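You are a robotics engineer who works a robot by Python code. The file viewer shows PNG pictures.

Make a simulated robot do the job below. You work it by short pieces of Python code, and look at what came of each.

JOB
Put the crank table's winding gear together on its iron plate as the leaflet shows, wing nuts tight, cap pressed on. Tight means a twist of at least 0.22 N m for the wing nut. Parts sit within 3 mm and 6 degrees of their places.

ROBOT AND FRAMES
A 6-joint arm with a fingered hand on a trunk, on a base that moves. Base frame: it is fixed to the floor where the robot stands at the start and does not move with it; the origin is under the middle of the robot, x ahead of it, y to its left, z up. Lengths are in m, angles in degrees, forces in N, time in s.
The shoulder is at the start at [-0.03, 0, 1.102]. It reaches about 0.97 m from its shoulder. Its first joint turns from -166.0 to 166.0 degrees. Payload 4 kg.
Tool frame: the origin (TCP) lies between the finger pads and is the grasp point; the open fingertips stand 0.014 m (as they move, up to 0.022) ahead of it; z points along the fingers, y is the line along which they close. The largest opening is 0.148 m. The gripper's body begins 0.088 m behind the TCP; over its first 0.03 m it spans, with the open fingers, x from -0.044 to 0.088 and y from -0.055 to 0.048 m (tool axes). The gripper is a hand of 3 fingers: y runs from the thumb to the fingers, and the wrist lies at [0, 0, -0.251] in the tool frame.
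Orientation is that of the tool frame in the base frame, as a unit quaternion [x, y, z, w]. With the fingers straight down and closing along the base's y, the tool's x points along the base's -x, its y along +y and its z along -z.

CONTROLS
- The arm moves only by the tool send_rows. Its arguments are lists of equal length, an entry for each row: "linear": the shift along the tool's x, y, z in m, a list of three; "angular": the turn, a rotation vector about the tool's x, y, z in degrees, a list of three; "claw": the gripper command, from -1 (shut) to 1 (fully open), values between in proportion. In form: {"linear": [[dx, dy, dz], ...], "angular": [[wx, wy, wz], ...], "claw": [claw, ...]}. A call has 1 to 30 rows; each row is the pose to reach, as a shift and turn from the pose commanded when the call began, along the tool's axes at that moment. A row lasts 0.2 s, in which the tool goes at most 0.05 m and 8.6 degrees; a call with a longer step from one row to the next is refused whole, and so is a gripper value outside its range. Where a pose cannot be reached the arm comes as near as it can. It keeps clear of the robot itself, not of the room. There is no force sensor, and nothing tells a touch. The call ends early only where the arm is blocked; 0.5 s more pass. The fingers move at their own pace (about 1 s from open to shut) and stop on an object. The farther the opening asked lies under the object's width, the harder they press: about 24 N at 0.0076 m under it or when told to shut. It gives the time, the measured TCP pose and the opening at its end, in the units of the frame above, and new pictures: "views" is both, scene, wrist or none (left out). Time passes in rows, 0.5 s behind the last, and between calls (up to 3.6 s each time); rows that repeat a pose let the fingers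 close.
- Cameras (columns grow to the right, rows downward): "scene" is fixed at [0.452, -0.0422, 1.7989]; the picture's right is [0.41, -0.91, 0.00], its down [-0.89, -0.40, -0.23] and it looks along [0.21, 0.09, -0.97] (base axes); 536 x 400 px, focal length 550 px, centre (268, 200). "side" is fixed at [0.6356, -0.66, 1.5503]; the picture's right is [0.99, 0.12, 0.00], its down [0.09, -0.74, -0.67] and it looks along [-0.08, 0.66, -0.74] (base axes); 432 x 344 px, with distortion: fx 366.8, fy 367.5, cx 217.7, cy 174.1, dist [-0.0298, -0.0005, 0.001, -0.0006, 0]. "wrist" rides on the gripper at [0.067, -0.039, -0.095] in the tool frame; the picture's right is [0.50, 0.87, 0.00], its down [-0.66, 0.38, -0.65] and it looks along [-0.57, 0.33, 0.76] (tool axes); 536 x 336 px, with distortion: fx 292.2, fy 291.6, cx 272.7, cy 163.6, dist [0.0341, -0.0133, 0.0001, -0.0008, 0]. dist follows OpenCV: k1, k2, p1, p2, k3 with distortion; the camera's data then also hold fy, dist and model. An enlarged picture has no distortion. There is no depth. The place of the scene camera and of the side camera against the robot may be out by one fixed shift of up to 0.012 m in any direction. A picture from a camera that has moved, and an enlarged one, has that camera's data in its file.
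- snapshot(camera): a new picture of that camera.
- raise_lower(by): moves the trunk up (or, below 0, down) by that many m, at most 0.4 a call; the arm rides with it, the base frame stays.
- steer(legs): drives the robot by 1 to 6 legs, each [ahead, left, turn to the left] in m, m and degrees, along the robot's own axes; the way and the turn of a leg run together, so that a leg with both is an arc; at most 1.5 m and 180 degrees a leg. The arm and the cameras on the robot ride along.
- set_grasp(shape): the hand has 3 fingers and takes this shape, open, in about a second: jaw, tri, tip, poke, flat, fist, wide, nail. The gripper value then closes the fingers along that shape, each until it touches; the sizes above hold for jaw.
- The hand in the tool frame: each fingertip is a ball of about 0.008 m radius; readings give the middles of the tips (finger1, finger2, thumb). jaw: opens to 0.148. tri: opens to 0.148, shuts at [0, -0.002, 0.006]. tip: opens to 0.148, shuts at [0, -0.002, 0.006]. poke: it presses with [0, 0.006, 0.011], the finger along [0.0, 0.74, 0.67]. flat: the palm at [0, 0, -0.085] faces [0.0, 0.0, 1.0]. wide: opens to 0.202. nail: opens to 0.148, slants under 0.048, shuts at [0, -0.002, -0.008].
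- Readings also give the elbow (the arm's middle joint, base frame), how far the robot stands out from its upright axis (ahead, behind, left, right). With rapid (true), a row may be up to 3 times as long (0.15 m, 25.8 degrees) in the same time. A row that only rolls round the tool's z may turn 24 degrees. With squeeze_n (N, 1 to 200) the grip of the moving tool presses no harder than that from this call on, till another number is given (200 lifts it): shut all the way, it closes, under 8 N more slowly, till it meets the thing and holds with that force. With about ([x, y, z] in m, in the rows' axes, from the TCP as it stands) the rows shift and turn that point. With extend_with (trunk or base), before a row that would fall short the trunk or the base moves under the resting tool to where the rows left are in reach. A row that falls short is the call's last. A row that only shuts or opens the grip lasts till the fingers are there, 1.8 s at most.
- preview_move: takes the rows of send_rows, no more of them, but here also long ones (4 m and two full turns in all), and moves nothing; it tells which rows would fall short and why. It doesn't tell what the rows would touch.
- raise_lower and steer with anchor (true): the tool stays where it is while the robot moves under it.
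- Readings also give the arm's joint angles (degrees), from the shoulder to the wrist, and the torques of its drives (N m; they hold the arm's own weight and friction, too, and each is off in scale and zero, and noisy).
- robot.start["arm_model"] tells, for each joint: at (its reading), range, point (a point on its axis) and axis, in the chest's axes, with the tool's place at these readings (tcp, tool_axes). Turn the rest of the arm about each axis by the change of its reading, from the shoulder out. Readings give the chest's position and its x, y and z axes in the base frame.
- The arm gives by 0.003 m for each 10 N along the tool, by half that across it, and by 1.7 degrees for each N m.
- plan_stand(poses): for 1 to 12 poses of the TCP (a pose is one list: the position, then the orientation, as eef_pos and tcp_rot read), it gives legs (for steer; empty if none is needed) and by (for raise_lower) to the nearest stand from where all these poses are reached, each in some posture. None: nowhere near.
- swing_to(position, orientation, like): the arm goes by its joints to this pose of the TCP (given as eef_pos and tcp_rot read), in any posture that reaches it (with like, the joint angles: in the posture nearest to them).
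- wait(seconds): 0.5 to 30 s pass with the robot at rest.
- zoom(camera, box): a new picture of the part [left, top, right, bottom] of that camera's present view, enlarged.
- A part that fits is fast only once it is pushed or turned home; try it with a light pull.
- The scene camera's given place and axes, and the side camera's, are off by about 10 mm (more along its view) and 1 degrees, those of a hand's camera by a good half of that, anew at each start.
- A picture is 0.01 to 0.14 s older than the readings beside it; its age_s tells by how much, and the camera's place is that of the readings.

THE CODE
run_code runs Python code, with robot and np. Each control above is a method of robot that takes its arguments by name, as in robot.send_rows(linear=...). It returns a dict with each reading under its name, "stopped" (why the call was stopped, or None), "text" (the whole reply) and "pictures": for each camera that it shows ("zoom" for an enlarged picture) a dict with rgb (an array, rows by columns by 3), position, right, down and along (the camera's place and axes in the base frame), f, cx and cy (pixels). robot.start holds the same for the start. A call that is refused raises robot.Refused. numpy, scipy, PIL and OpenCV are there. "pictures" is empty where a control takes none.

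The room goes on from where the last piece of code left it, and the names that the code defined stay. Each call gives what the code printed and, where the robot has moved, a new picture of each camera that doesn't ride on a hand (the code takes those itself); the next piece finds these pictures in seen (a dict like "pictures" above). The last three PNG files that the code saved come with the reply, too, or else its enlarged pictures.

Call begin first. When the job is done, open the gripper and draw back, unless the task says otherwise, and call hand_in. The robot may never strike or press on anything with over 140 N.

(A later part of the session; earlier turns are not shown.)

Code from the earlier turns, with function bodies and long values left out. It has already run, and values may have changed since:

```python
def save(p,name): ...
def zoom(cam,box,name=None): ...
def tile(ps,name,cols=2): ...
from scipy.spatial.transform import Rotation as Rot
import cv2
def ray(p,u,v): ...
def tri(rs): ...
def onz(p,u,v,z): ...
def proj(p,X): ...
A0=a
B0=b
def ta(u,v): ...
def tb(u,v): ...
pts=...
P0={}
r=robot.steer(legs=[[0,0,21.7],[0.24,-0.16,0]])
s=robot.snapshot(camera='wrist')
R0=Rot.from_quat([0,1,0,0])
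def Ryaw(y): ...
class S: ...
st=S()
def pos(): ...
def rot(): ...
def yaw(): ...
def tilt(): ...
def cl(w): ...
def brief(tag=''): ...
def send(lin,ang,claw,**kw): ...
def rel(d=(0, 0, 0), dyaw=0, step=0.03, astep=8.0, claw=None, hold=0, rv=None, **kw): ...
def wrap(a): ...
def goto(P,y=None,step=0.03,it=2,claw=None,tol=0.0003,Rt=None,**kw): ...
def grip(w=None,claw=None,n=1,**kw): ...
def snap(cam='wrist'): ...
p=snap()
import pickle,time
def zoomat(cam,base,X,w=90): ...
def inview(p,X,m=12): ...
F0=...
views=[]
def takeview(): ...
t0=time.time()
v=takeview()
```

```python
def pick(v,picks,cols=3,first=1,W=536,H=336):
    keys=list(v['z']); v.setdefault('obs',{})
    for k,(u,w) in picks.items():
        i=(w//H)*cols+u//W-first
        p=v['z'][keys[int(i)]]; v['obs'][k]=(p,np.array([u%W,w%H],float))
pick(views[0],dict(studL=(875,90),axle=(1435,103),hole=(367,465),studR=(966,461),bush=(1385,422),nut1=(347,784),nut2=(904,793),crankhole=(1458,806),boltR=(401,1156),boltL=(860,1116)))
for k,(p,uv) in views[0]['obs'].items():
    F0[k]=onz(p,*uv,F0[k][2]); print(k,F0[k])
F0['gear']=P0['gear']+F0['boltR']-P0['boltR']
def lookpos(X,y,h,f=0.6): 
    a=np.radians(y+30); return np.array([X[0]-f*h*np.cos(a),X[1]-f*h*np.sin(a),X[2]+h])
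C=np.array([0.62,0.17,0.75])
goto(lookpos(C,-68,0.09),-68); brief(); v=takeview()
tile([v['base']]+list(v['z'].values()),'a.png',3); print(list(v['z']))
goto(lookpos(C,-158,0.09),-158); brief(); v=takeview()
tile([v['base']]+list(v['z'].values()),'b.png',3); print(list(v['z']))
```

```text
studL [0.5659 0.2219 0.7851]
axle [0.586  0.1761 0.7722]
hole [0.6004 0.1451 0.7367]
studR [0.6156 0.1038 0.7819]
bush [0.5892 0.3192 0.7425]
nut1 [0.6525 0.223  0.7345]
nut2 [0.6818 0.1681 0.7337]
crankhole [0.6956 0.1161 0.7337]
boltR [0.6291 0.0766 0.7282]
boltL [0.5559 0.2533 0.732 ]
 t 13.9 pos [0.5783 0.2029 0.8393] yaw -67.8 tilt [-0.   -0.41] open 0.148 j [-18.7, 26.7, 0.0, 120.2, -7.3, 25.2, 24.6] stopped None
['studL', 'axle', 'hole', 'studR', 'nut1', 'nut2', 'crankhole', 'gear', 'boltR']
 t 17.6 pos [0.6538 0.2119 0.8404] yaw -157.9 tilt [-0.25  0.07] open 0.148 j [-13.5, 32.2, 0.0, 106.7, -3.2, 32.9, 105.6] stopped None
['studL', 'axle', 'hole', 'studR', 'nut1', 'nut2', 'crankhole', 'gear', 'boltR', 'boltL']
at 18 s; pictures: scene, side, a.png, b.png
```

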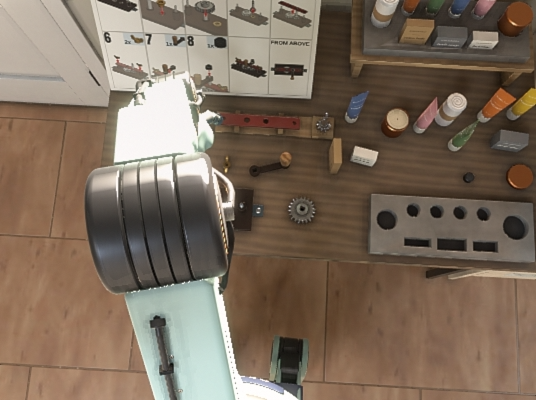

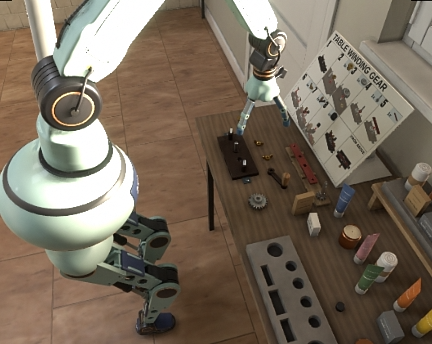

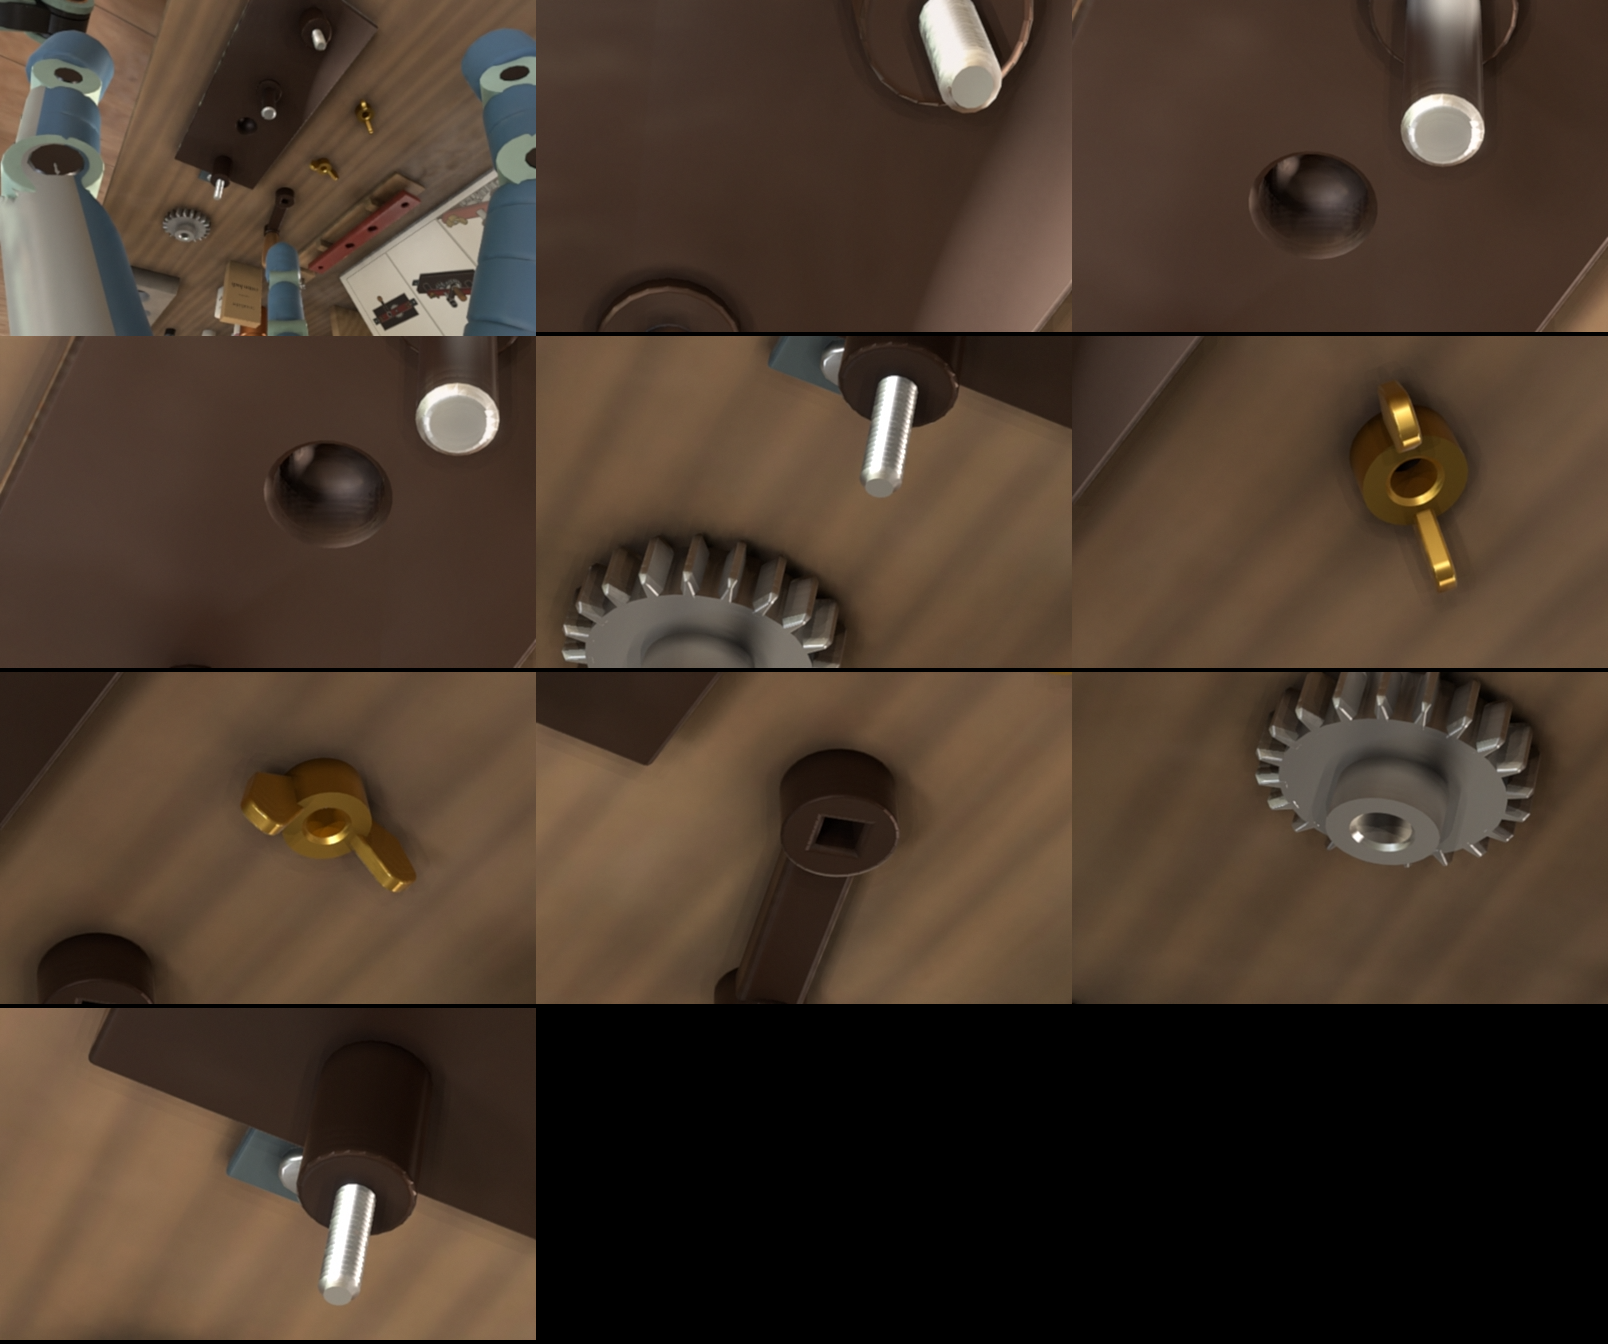

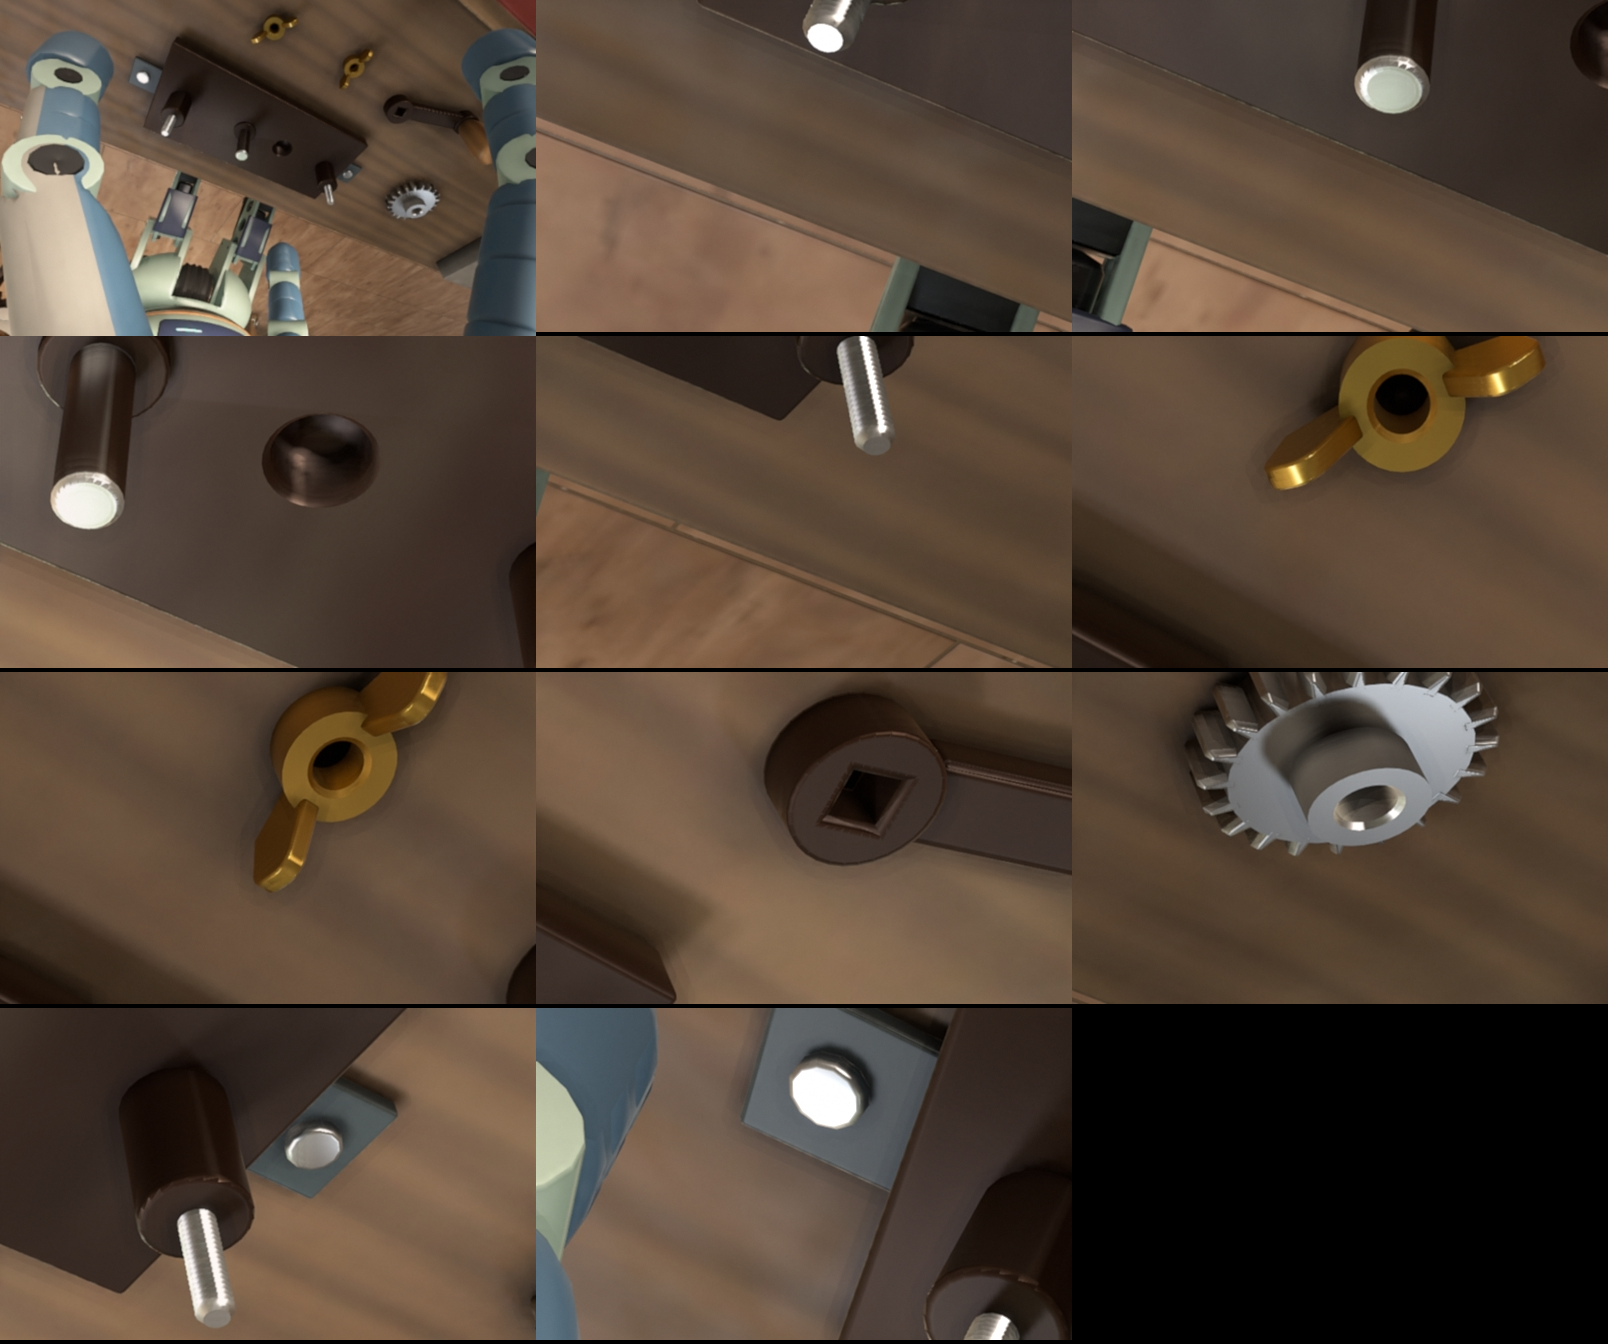

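```python
from scipy.optimize import least_squares
pick(views[1],dict(studL=(972,87),axle=(1443,132),hole=(328,494),studR=(879,488),nut1=(1414,480),nut2=(326,826),crankhole=(840,835),gear=(1382,831)))
pick(views[2],dict(studL=(825,38),axle=(1391,90),hole=(320,460),studR=(875,445),nut1=(1402,406),nut2=(339,767),crankhole=(867,798),gear=(1368,807),boltR=(314,1148),boltL=(827,1095)))
def camR(p): 
    M=np.array([p['right'],p['down'],p['along']],float).T
    U,_,Vt=np.linalg.svd(M); return U@Vt
HE=np.zeros(6)  # correction in camera axes: shift(m), rotvec(rad)
def fix(p,he=None,dv=None):
    he=HE if he is None else he
    M=camR(p); o=np.array(p['position'],float)+M@he[:3]; M2=M@Rot.from_rotvec(he[3:6]).as_matrix()
    if dv is not None:
        # pose noise: turn about the TCP
        T=p.get('tcp',o); Q=Rot.from_rotvec(dv[3:]).as_matrix(); o=T+Q@(o-T)+dv[:3]; M2=Q@M2
    q=dict(p); q.update(position=o,right=M2[:,0],down=M2[:,1],along=M2[:,2])
    if len(he)>6: q['f']=p['f']*(1+he[6])
    return q
def bundle(views,sp=0.0004,sr=np.radians(0.15),spx=2.0,verbose=True):
    names=sorted({k for v in views for k in v.get('obs',{})}); names=[n for n in names if sum(n in v.get('obs',{}) for v in views)>=2]
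    x0=np.concatenate([HE[:6],np.concatenate([F0[n] for n in names]),np.zeros(6*len(views))])
    def res(x):
        he=x[:6];X=x[6:6+3*len(names)].reshape(-1,3);dv=x[6+3*len(names):].reshape(-1,6);o=[]
        for i,v in enumerate(views):
            for k,(p,uv) in v.get('obs',{}).items():
                if k in names:
                    p=dict(p);p['tcp']=np.array(v['r']['eef_pos'])
                    o+=list((proj(fix(p,he,dv[i]),X[names.index(k)])-uv)/spx)
        n=len(o)
        o+=list((dv/np.array([sp]*3+[sr]*3)).ravel())+list(he/np.array([0.005]*3+[0.012]*3))
        res.n=n
        return np.array(o)
    s=least_squares(res,x0,x_scale=1e-3,loss='soft_l1',f_scale=2.0);x=s.x
    cov=np.linalg.inv(s.jac.T@s.jac); sd=np.sqrt(np.diag(cov))
    X=x[6:6+3*len(names)].reshape(-1,3);dv=x[6+3*len(names):].reshape(-1,6)
    if verbose:
        print('he mm',x[:3]*1e3,'deg',np.degrees(x[3:6]),'sd',sd[:3]*1e3,np.degrees(sd[3:6]),'rms px',np.sqrt(np.mean(res(x)[:res.n]**2))*spx)
        for i,n in enumerate(names): print(n,X[i],sd[6+3*i:9+3*i]*1e3)
        print(np.c_[dv[:,:3]*1e3,np.degrees(dv[:,3:])].round(2))
    return x[:6],dict(zip(names,X)),dv
he,X,dv=bundle(views); HE=he; F0.update(X)
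```

```text
he mm [-5.8776 -0.6548 -0.2358] deg [0.3452 0.332  0.5096] sd [1.7408 4.7413 4.8092] [0.2211 0.4707 0.5459] rms px 0.5503934851683142
axle [0.5911 0.1802 0.7604] [1.066  0.6711 7.7565]
boltL [0.5588 0.2616 0.719 ] [2.4196 3.2912 8.8925]
boltR [0.6335 0.0734 0.7192] [1.3089 3.1251 8.8649]
crankhole [0.7027 0.1139 0.7244] [2.8337 2.0798 8.7223]
gear [ 0.669  -0.0027  0.7345] [2.694  5.7992 8.5153]
hole [0.6049 0.1454 0.7263] [0.708  0.85   8.6588]
nut1 [0.6605 0.2282 0.7215] [1.5899 2.1368 8.8133]
nut2 [0.6905 0.1694 0.7217] [2.3616 0.96   8.802 ]
studL [0.5704 0.2327 0.7711] [1.902  2.3024 7.4954]
studR [0.622  0.1025 0.7715] [0.876  2.1839 7.4643]
[[-0.3   0.13  0.12  0.01  0.02 -0.02]
 [ 0.15 -0.51  0.04  0.   -0.02  0.03]
 [ 0.13  0.33 -0.17  0.02 -0.02 -0.01]]
at 18 s; pictures: none, as the robot has not moved
```

```python
def projN(p,Xs):
    X=np.asarray(Xs,float)-np.array(p['position']); z=X@p['along']; x=(X@p['right'])/z; y=(X@p['down'])/z
    if 'dist' in p:
        k1,k2,p1,p2,k3=p['dist'];r2=x*x+y*y;s=1+k1*r2+k2*r2*r2+k3*r2**3
        x,y=x*s+2*p1*x*y+p2*(r2+2*x*x),y*s+p1*(r2+2*y*y)+2*p2*x*y
    return np.stack([p['cx']+p['f']*x,p['cy']+p.get('fy',p['f'])*y],-1)
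def ortho(q,X,half=0.02,n=400):
    # picture up = base +x, picture right = base -y
    g=(np.arange(n)-(n-1)/2)*2*half/n; U,V=np.meshgrid(g,g)
    W=np.stack([X[0]-V,X[1]-U,np.full_like(U,X[2])],-1)
    uv=projN(q,W).astype(np.float32)
    return cv2.remap(q['rgb'],uv[...,0],uv[...,1],cv2.INTER_CUBIC,borderMode=cv2.BORDER_REPLICATE)
def cscore(im,res,cs,r):
    g=cv2.GaussianBlur(np.log(im.astype(np.float32)+15),(0,0),1.0)
    gx=cv2.Sobel(g,cv2.CV_32F,1,0);gy=cv2.Sobel(g,cv2.CV_32F,0,1)
    th=np.linspace(0,2*np.pi,120,endpoint=False);c,s=np.cos(th),np.sin(th)
    u=(cs[:,0,None]+np.asarray(r).reshape(-1,1)/res*c).astype(np.float32);v=(cs[:,1,None]+np.asarray(r).reshape(-1,1)/res*s).astype(np.float32)
    a=cv2.remap(gx,u,v,cv2.INTER_LINEAR);b=cv2.remap(gy,u,v,cv2.INTER_LINEAR)
    rad=np.linalg.norm(a*c[:,None]+b*s[:,None],axis=-1);tan=np.linalg.norm(-a*s[:,None]+b*c[:,None],axis=-1)
    return np.sqrt(np.maximum(rad-tan,0)+1e-4).mean(1)
def cfit(q,X,r,search=0.003,n=300,fitr=False):
    X=np.array(X,float);half=r+search+0.002;res=2*half/n;im=ortho(q,X,half,n);c0=np.array([(n-1)/2]*2);c=c0.copy()
    for rng,stp in [(search/res,max(1.0,search/res/30)),(2,0.2)]:
        g=np.arange(-rng,rng+1e-6,stp);cs=c+np.stack(np.meshgrid(g,g),-1).reshape(-1,2);sc=cscore(im,res,cs,r);c=cs[sc.argmax()]
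        if fitr:
            rs=r+np.linspace(-0.0005,0.0005,41);r=rs[cscore(im,res,np.tile(c,(41,1)),rs).argmax()]
    Y=X+np.array([-(c[1]-c0[1])*res,-(c[0]-c0[0])*res,0]);o=im.copy()
    for t in np.linspace(0,2*np.pi,16,endpoint=False): cv2.circle(o,(int(round(c[0]+r/res*np.cos(t))),int(round(c[1]+r/res*np.sin(t)))),1,(0,255,0),-1)
    cv2.drawMarker(o,(int(round(c[0])),int(round(c[1]))),(255,0,0),cv2.MARKER_CROSS,10)
    return Y,float(sc.max()),o,r
for k in F0:
    acc=0;rs=np.arange(0.001,0.014,0.00005)
    for v in views:
        if k in v['obs']:
            p,uv=v['obs'][k];q=fix(p);Y=onz(q,*uv,F0[k][2]);im=ortho(q,Y,0.016,400);acc=acc+cscore(im,0.032/400,np.tile([199.5,199.5],(len(rs),1)),rs)
    from scipy.signal import find_peaks
    pk=find_peaks(acc,prominence=0.15)[0]; print(k,[(round(rs[i]*1e3,2),round(float(acc[i]),2)) for i in pk])
def Rtilt(y,ax,deg): return Rot.from_rotvec(np.array(ax,float)*deg,degrees=True)*Ryaw(y)
F0['bush']=onz(fix(views[0]['obs']['bush'][0]),*views[0]['obs']['bush'][1],0.727)
C=np.array([0.63,0.17,0.74])
goto(lookpos(C,-158,0.17),-158); brief(); takeview()
goto([0.66,0.28,0.85],-200); brief(); takeview()
goto([0.70,0.14,0.85],-225); brief(); takeview()
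```

```text
studL [(np.float64(2.0), 2.82)]
axle [(np.float64(4.1), 1.95), (np.float64(4.85), 2.43)]
hole [(np.float64(5.75), 0.92), (np.float64(9.05), 1.85)]
studR [(np.float64(1.9), 1.97)]
bush [(np.float64(4.15), 0.76), (np.float64(5.1), 0.65), (np.float64(10.6), 0.79)]
nut1 [(np.float64(3.1), 2.35), (np.float64(4.1), 2.05), (np.float64(5.5), 0.55), (np.float64(7.3), 2.29)]
nut2 [(np.float64(3.05), 1.63), (np.float64(3.45), 1.6), (np.float64(4.05), 2.35), (np.float64(5.55), 0.5), (np.float64(7.3), 2.44)]
crankhole [(np.float64(4.1), 1.72), (np.float64(10.55), 2.45)]
gear [(np.float64(4.05), 0.95), (np.float64(6.2), 1.16), (np.float64(10.7), 1.4)]
boltR [(np.float64(4.7), 2.26)]
boltL [(np.float64(4.7), 1.94)]
 t 19.1 pos [0.6912 0.2505 0.9083] yaw -157.9 tilt [ 0.38 -0.16] open 0.148 j [-15.0, 30.7, 0.0, 94.1, -3.5, 46.6, 106.8] stopped None
 t 22.3 pos [0.6594 0.2797 0.8501] yaw 160.0 tilt [ 0.07 -0.25] open 0.148 j [-19.4, 36.1, 0.0, 96.5, -4.9, 39.4, 154.6] stopped None
 t 24.8 pos [0.7025 0.1396 0.8489] yaw 134.8 tilt [-0.06  0.15] open 0.148 j [-3.3, 31.4, 0.0, 105.7, -0.6, 34.3, 160.7] stopped None
at 25 s; pictures: scene, side, 129_zoom.png, 130_zoom.png, 131_zoom.png
```

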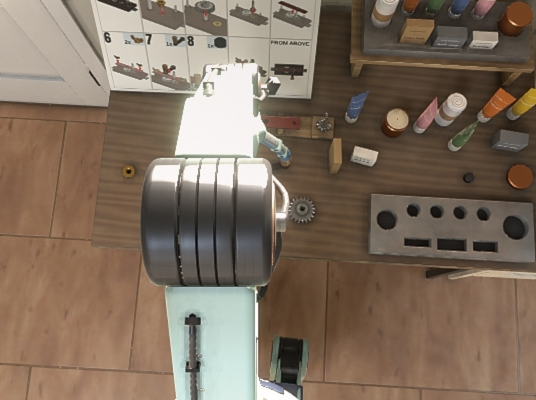

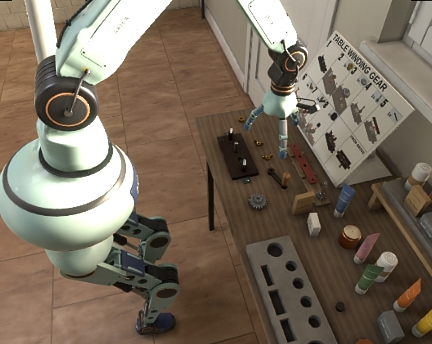

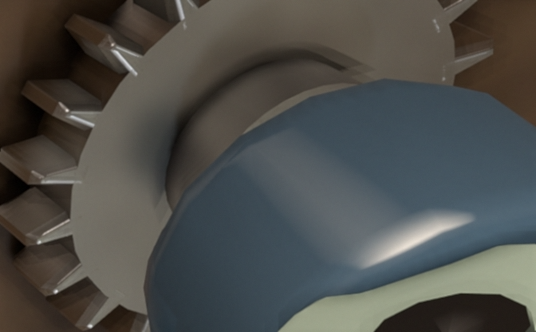

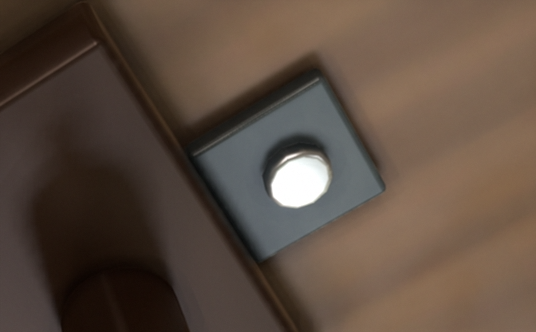

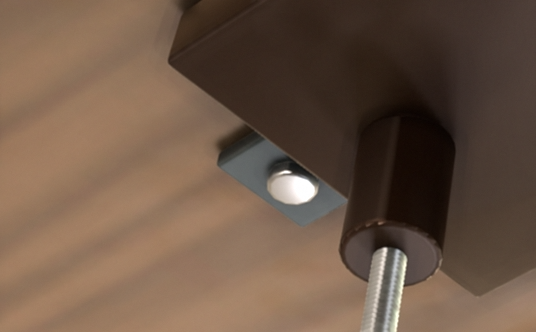

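```python
goto([0.62,0.15,0.88],-100); brief(); takeview()
a_=np.radians(-100+30); axp=[-np.sin(a_),np.cos(a_),0]; axr=[np.cos(a_),np.sin(a_),0]
goto([0.63,0.15,0.87],-100,Rt=Rtilt(-100,axp,22)); brief(); takeview()
goto([0.58,0.25,0.85],-100,Rt=Rtilt(-100,axp,-15)); brief(); takeview()
goto([0.60,0.22,0.87],-100,Rt=Rtilt(-100,axr,-15)); brief(); takeview()
goto([0.60,0.22,0.87],-100)
goto([0.58,0.27,0.83],-20); brief(); takeview()
goto([0.58,0.10,0.83],-20); brief(); takeview()
goto([0.58,0.22,0.84],50); brief(); takeview()
RAD=dict(studL=0.00195,studR=0.00195,axle=0.0041,hole=0.00905,bush=0.0106,nut1=0.0073,nut2=0.0073,crankhole=0.01055,gear=0.0107,boltR=0.0047,boltL=0.0047)
def autofit(vs,search=0.005):
    th=[]
    for i,v in vs:
        v['auto']={}
        for k in F0:
            if k in v['z']:
                q=fix(v['z'][k]);Y,sc,o,_=cfit(q,F0[k],RAD[k],search)
                v['auto'][k]=(v['z'][k],proj(q,Y),sc)
                o=cv2.resize(o,(140,140),interpolation=cv2.INTER_AREA);cv2.putText(o,f'{i}{k} {sc:.2f}',(2,12),0,0.4,(255,255,0),1);th.append(o)
            else: th.append(np.zeros((140,140,3),np.uint8))
    return th
tile(autofit(list(enumerate(views))[3:]),'a.png',len(F0))
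```

```text
t 29.4 pos [0.6212 0.1486 0.8817] yaw -100.0 tilt [-0.25 -0.06] open 0.148 j [-9.3, 21.0, 0.0, 119.4, -2.4, 31.2, 43.0] stopped None
 t 31.0 pos [0.6307 0.1497 0.868 ] yaw -101.8 tilt [-7.3  19.88] open 0.148 j [3.7, 25.1, 0.0, 119.2, 41.3, 35.0, -7.7] stopped None
 t 32.9 pos [0.5804 0.2515 0.8499] yaw -101.0 tilt [  4.65 -13.89] open 0.148 j [-29.8, 32.7, 0.0, 107.1, -24.7, 43.7, 81.3] stopped None
 t 34.6 pos [0.6001 0.2195 0.8692] yaw -99.0 tilt [-14.08  -5.31] open 0.148 j [-16.0, 32.3, 0.0, 101.5, 2.7, 52.3, 45.9] stopped None
 t 39.2 pos [0.5808 0.2698 0.8308] yaw -19.8 tilt [-0.13 -0.09] open 0.148 j [-24.4, 32.4, 0.0, 110.3, -7.1, 29.7, -18.0] stopped None
 t 41.4 pos [0.5805 0.1001 0.8291] yaw -19.9 tilt [ 0.15 -0.49] open 0.148 j [-6.2, 23.7, 0.0, 130.5, -4.7, 17.4, -37.9] stopped None
 t 44.9 pos [0.5809 0.2201 0.8398] yaw 50.0 tilt [-0.27 -0.51] open 0.148 j [-20.0, 28.0, 0.0, 117.1, -6.8, 27.4, -92.4] stopped None
at 45 s; pictures: scene, side, a.png
```

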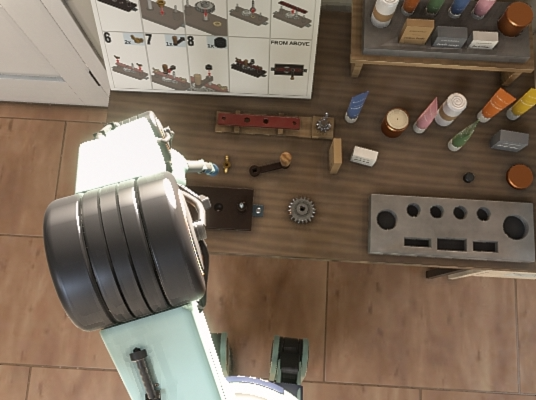

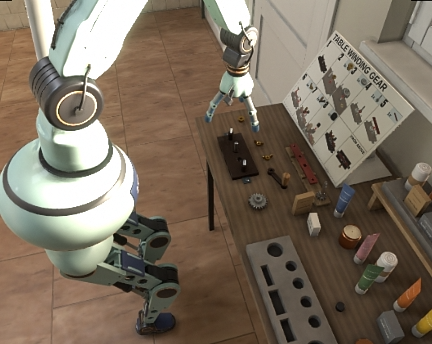

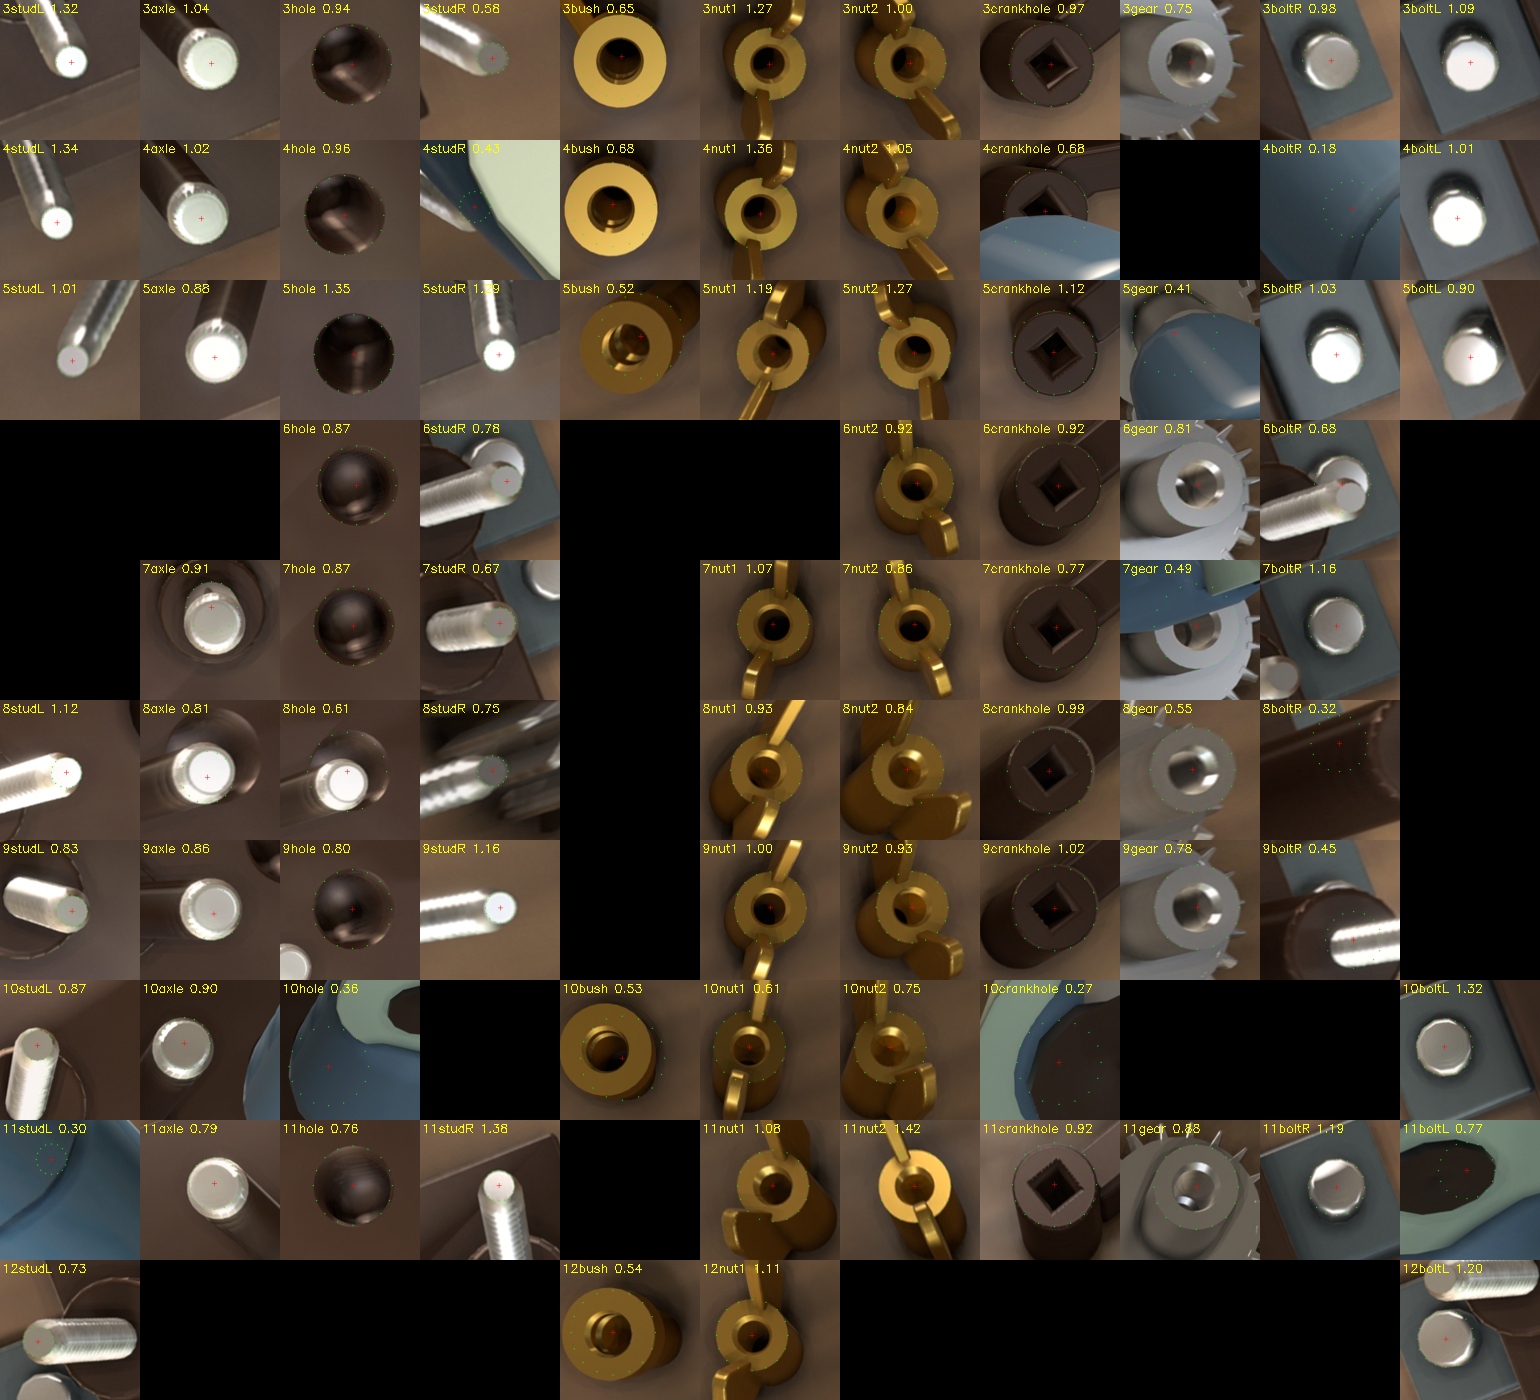

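```python
bad={(4,'studR'),(4,'boltR'),(5,'gear'),(6,'boltR'),(7,'gear'),(8,'boltR'),(9,'boltR'),(10,'hole'),(10,'crankhole'),(11,'studL'),(11,'boltL'),(8,'hole')}
def setobs(skip):
    for i,v in enumerate(views):
        if i>=3: v['obs']={k:(p,uv) for k,(p,uv,sc) in v['auto'].items() if (i,k) not in bad and k not in skip}
setobs(['bush','axle'])
he,X,dv=bundle(views); HE=he; F0.update(X)
RAD['bush']=0.012
for k in ['bush','nut1','crankhole','gear','hole','studL','boltL']:
    print(k,[round(cfit(fix(v['z'][k]),F0[k],RAD[k],0.005,fitr=True)[3]*1e3,2) for i,v in enumerate(views) if k in v['z'] and (i,k) not in bad])
```

```text
he mm [-6.287  -1.5158 -5.2007] deg [0.318  0.2498 0.5964] sd [0.4174 0.8218 1.0171] [0.092  0.1143 0.1203] rms px 0.7280018824559397
axle [0.5901 0.1808 0.7591] [0.2543 0.253  1.1069]
boltL [0.5571 0.2646 0.7168] [0.3221 0.3423 1.0952]
boltR [0.6334 0.0709 0.7168] [0.3762 0.3629 1.1187]
crankhole [0.7045 0.1123 0.7223] [0.3474 0.3505 1.1037]
gear [ 0.6698 -0.0075  0.7325] [0.5871 0.6661 1.1843]
hole [0.6042 0.1451 0.7244] [0.2334 0.2269 1.0899]
nut1 [0.6615 0.23   0.7194] [0.2527 0.241  1.0745]
nut2 [0.6921 0.1695 0.7194] [0.2742 0.2731 1.0879]
studL [0.5689 0.2348 0.7703] [0.2392 0.2446 1.0635]
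studR [0.6217 0.1007 0.7705] [0.2807 0.2688 1.0953]
[[-0.66  0.39  0.46  0.13  0.07 -0.  ]
 [ 0.35 -0.06  0.19  0.03 -0.06  0.01]
 [ 0.14  0.15  0.06 -0.   -0.    0.  ]
 [-0.1   0.36  0.77 -0.06  0.1  -0.08]
 [-0.07  0.01 -0.43  0.07 -0.02 -0.09]
 [ 0.22  0.17 -0.06  0.01 -0.11 -0.03]
 [-0.11 -0.19  0.09 -0.06  0.02 -0.  ]
 [ 0.   -0.17 -0.06 -0.07 -0.01  0.08]
 [ 0.21 -0.18  0.06  0.   -0.04  0.01]
 [ 0.05 -0.04 -0.2   0.07  0.02 -0.01]
 [-0.04 -0.38 -0.11 -0.03  0.01  0.01]
 [-0.19  0.13 -0.29  0.03  0.12  0.06]
 [ 0.09 -0.16 -0.27 -0.02 -0.    0.05]]
bush [np.float64(11.8), np.float64(12.65), np.float64(11.0), np.float64(11.8), np.float64(11.92), np.float64(11.88)]
nut1 [np.float64(7.4), np.float64(7.48), np.float64(7.5), np.float64(7.48), np.float64(7.45), np.float64(7.48), np.float64(7.52), np.float64(7.48), np.float64(7.48), np.float64(7.45), np.float64(7.45), np.float64(7.52)]
crankhole [np.float64(10.52), np.float64(10.52), np.float64(10.62), np.float64(10.58), np.float64(10.52), np.float64(10.6), np.float64(10.5), np.float64(10.5), np.float64(10.6), np.float64(11.1), np.float64(10.6)]
gear [np.float64(11.0), np.float64(10.95), np.float64(10.9), np.float64(10.95), np.float64(11.0), np.float64(11.02), np.float64(11.02)]
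hole [np.float64(9.13), np.float64(9.13), np.float64(9.0), np.float64(9.25), np.float64(9.15), np.float64(9.13), np.float64(8.9), np.float64(9.0), np.float64(9.05), np.float64(9.02)]
studL [np.float64(1.98), np.float64(1.95), np.float64(2.05), np.float64(2.08), np.float64(2.08), np.float64(2.05), np.float64(1.98), np.float64(1.98), np.float64(1.98), np.float64(2.02)]
boltL [np.float64(4.77), np.float64(4.77), np.float64(4.77), np.float64(4.8), np.float64(4.77), np.float64(4.72), np.float64(4.72)]
at 45 s; pictures: none, as the robot has not moved
```

```python
RAD.update(bush=0.0119,nut1=0.0075,nut2=0.0075,gear=0.011,hole=0.0091,studL=0.002,studR=0.002,boltL=0.00477,boltR=0.00477)
F0['bush']=tri([ray(fix(views[0]['obs']['bush'][0]),*views[0]['obs']['bush'][1]),ray(fix(views[4]['z']['bush']),*proj(fix(views[4]['z']['bush']),cfit(fix(views[4]['z']['bush']),F0['bush'],0.0119,0.005)[0]))])[0]; print(F0['bush'])
autofit(list(enumerate(views))[3:],search=0.0015); setobs(['axle'])
he,X,dv=bundle(views); HE=he; F0.update(X); DV=dv
CAL={}
def fitfixed(getp,idx):
    ks=[k for k in pts if k in F0]
    def obs(k):
        u,v=pts[k][idx]; return getp(u,v)
    def res(x):
        o=[]
        for k in ks:
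            p,uv=obs(k); o+=list(proj(fix(p,x),F0[k])-uv)
        return np.r_[o,x[:3]/0.012,x[3:]/0.02]
    s=least_squares(res,np.zeros(6),x_scale=1e-3); print(s.x,res(s.x).round(1)); return s.x
ga=lambda u,v:(A0[(v//400)*3+u//536],np.array([u%536,v%400]))
gb=lambda u,v:(B0[(v//343)*3+u//432],np.array([u%432,v%343]))
CAL['scene']=fitfixed(ga,0); CAL['side']=fitfixed(gb,1)
def tri2(s,t):
    p,uv=ga(*s);q,uw=gb(*t); return tri([ray(fix(p,CAL['scene']),*uv),ray(fix(q,CAL['side']),*uw)])
P1={}
for k,(s,t) in pts.items():
    X,e=tri2(s,t);P1[k]=X;print(k,X,np.round(e,4))
```

```text
[0.5953 0.3405 0.7237]
he mm [-6.362  -1.3344 -5.3607] deg [0.3444 0.2553 0.6453] sd [0.4126 0.8194 1.0169] [0.0881 0.1138 0.1196] rms px 0.9251328677789217
axle [0.5901 0.1808 0.7592] [0.2555 0.2537 1.1148]
boltL [0.5571 0.2647 0.7168] [0.3238 0.3428 1.1038]
boltR [0.6333 0.0708 0.7168] [0.3794 0.3624 1.1268]
bush [0.595  0.3423 0.7229] [0.4542 0.4865 1.1302]
crankhole [0.7044 0.1122 0.7225] [0.3528 0.3522 1.1128]
gear [ 0.6697 -0.0077  0.7325] [0.5904 0.6649 1.191 ]
hole [0.6041 0.1452 0.7244] [0.2362 0.2291 1.0987]
nut1 [0.6616 0.23   0.7194] [0.2487 0.2419 1.0833]
nut2 [0.6921 0.1694 0.7195] [0.2735 0.2735 1.0961]
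studL [0.569  0.2348 0.7704] [0.2394 0.2437 1.0713]
studR [0.6217 0.1007 0.7706] [0.2843 0.2709 1.1034]
[[-0.75  0.5   0.45  0.07  0.05 -0.01]
 [ 0.31 -0.03  0.18  0.02 -0.06 -0.  ]
 [ 0.15  0.11  0.05  0.01 -0.   -0.01]
 [-0.04  0.38  1.1  -0.02  0.09 -0.06]
 [-0.12 -0.06 -0.64  0.04 -0.   -0.11]
 [ 0.35  0.31 -0.08 -0.03 -0.09  0.07]
 [-0.13 -0.24  0.03 -0.08  0.04 -0.01]
 [-0.01 -0.2  -0.04 -0.09 -0.01  0.07]
 [ 0.25 -0.19  0.04 -0.   -0.03  0.  ]
 [ 0.04 -0.06 -0.32  0.08  0.02 -0.04]
 [-0.05 -0.42  0.15  0.07 -0.03 -0.07]
 [-0.23  0.09 -0.33  0.02  0.1   0.04]
 [ 0.09 -0.13 -0.28 -0.05  0.    0.12]]
[-0.0147  0.0035 -0.0009 -0.0146  0.0056 -0.0042] [ 0.3  1.9 -0.9 -1.6  1.4  1.  -0.3 -0.9 -0.4  0.2  0.1 -0.4  0.1 -0.5 -0.5 -1.   0.2 -0.3  0.   1.6 -1.2  0.3 -0.1 -0.7  0.3 -0.2]
[-0.0087 -0.0134  0.008  -0.0142  0.0073  0.0012] [-0.3  1.7  0.5 -0.5 -0.2  0.1  0.1 -1.  -0.5 -0.1  0.4  0.   0.8 -0.5  0.1  0.1 -0.9 -1.   0.1  1.2 -0.7 -1.1  0.7 -0.7  0.4  0.1]
bush [0.5952 0.3422 0.7243] [0.0001 0.0001]
studL [0.5687 0.2343 0.7704] [0.0001 0.0001]
axle [0.5902 0.1814 0.7587] [0.0001 0.0001]
hole [0.604  0.1451 0.7237] [0.0001 0.0001]
studR [0.6218 0.1006 0.7706] [0.0001 0.0001]
boltR [0.6332 0.0708 0.7169] [0. 0.]
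nut1 [0.6613 0.2299 0.7191] [0.0002 0.0002]
nut2 [0.6919 0.1691 0.7199] [0.0001 0.0001]
crankhole [0.7048 0.1124 0.7214] [0.0002 0.0002]
gear [ 0.6698 -0.0076  0.7333] [0.0002 0.0002]
pintop [0.8468 0.0229 0.7943] [0.0001 0.0001]
br1 [0.774  0.2137 0.7356] [0.0001 0.0001]
br2 [0.7909 0.1693 0.7357] [0.0002 0.0002]
br3 [0.8044 0.1332 0.7356] [0.0002 0.0002]
br4 [0.8253 0.079  0.7357] [0.0003 0.0003]
cap [ 0.8728 -0.2893  0.7256] [0.0001 0.0001]
knob [0.7438 0.062  0.7608] [0.0002 0.0002]
pl_nl [0.5236 0.2371 0.7243] [0.0005 0.0005]
pl_fl [0.6008 0.2687 0.7219] [0.0004 0.0004]
pl_nr [0.5902 0.0667 0.7219] [0.0004 0.0004]
pl_fr [0.6672 0.0972 0.7235] [0.0002 0.0002]
at 45 s; pictures: none, as the robot has not moved
```

```python
def vert(q,X,zlo,zhi,half=0.02,ppm=10,label=''):
    d=np.array(X[:2])-q['position'][:2];d/=np.linalg.norm(d);e=np.array([d[1],-d[0]])
    nw=int(2*half*1e3*ppm);nh=int((zhi-zlo)*1e3*ppm)
    U,V=np.meshgrid((np.arange(nw)-nw/2)/ppm/1e3,zhi-np.arange(nh)/ppm/1e3)
    W=np.stack([X[0]+U*e[0],X[1]+U*e[1],V],-1);uv=projN(q,W).astype(np.float32)
    im=cv2.remap(q['rgb'],uv[...,0],uv[...,1],cv2.INTER_CUBIC); im=(255*(im/255.)**0.7).astype(np.uint8)
    for zz in range(int(np.ceil(zlo*1e3)),int(zhi*1e3)+1):
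        y=int(round((zhi*1e3-zz)*ppm))
        cv2.line(im,(0,y),(10 if zz%5 else 20,y),(0,255,0),1)
        if zz%5==0:
            cv2.putText(im,str(zz),(22,y+4),0,0.4,(0,255,0),1)
            for x in range(nw//2%(5*ppm),nw,5*ppm): cv2.circle(im,(x,y),1,(0,255,255) if x!=nw//2 else (255,0,0),-1)
    el=np.degrees(np.arctan2(q['position'][2]-(zlo+zhi)/2,np.linalg.norm(np.array(X[:2])-q['position'][:2])))
    cv2.putText(im,f'{label} el{el:.0f}',(60,14),0,0.5,(255,255,0),1)
    return im
def best(k,n=1):
    c=[(abs(v['z'][k]['position'][2]-F0[k][2])/np.linalg.norm(F0[k][:2]-v['z'][k]['position'][:2]),i) for i,v in enumerate(views) if k in v['z'] and (i,k) not in bad]
    return [i for _,i in sorted(c)[:n]]
def vq(i,k):
    p=dict(views[i]['z'][k]);p['tcp']=np.array(views[i]['r']['eef_pos']);return fix(p,HE,DV[i])
ims=[]
for k,zlo,zhi,half in [('bush',0.70,0.74,0.02),('nut1',0.70,0.74,0.02),('nut2',0.70,0.74,0.02),('crankhole',0.70,0.74,0.02),('gear',0.70,0.74,0.03)]:
    for i in best(k,2): ims.append(vert(vq(i,k),F0[k],zlo,zhi,half,ppm=10 if half<0.025 else 7,label=f'{k} v{i}'))
tile(ims,'a.png',4)
ims=[]
for k,src in [('studR','boltR'),('studL','boltL')]:
    for i in [0,1,2]:
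        if src in views[i]['z']: ims.append(vert(vq(i,src),F0[k],0.715,0.78,0.02,label=f'{k} v{i}'))
ims.append(vert(vq(2,'hole'),F0['axle'],0.715,0.78,0.02,label='axle'))
tile(ims,'b.png',4)
```

```text
at 45 s; pictures: a.png, b.png
```

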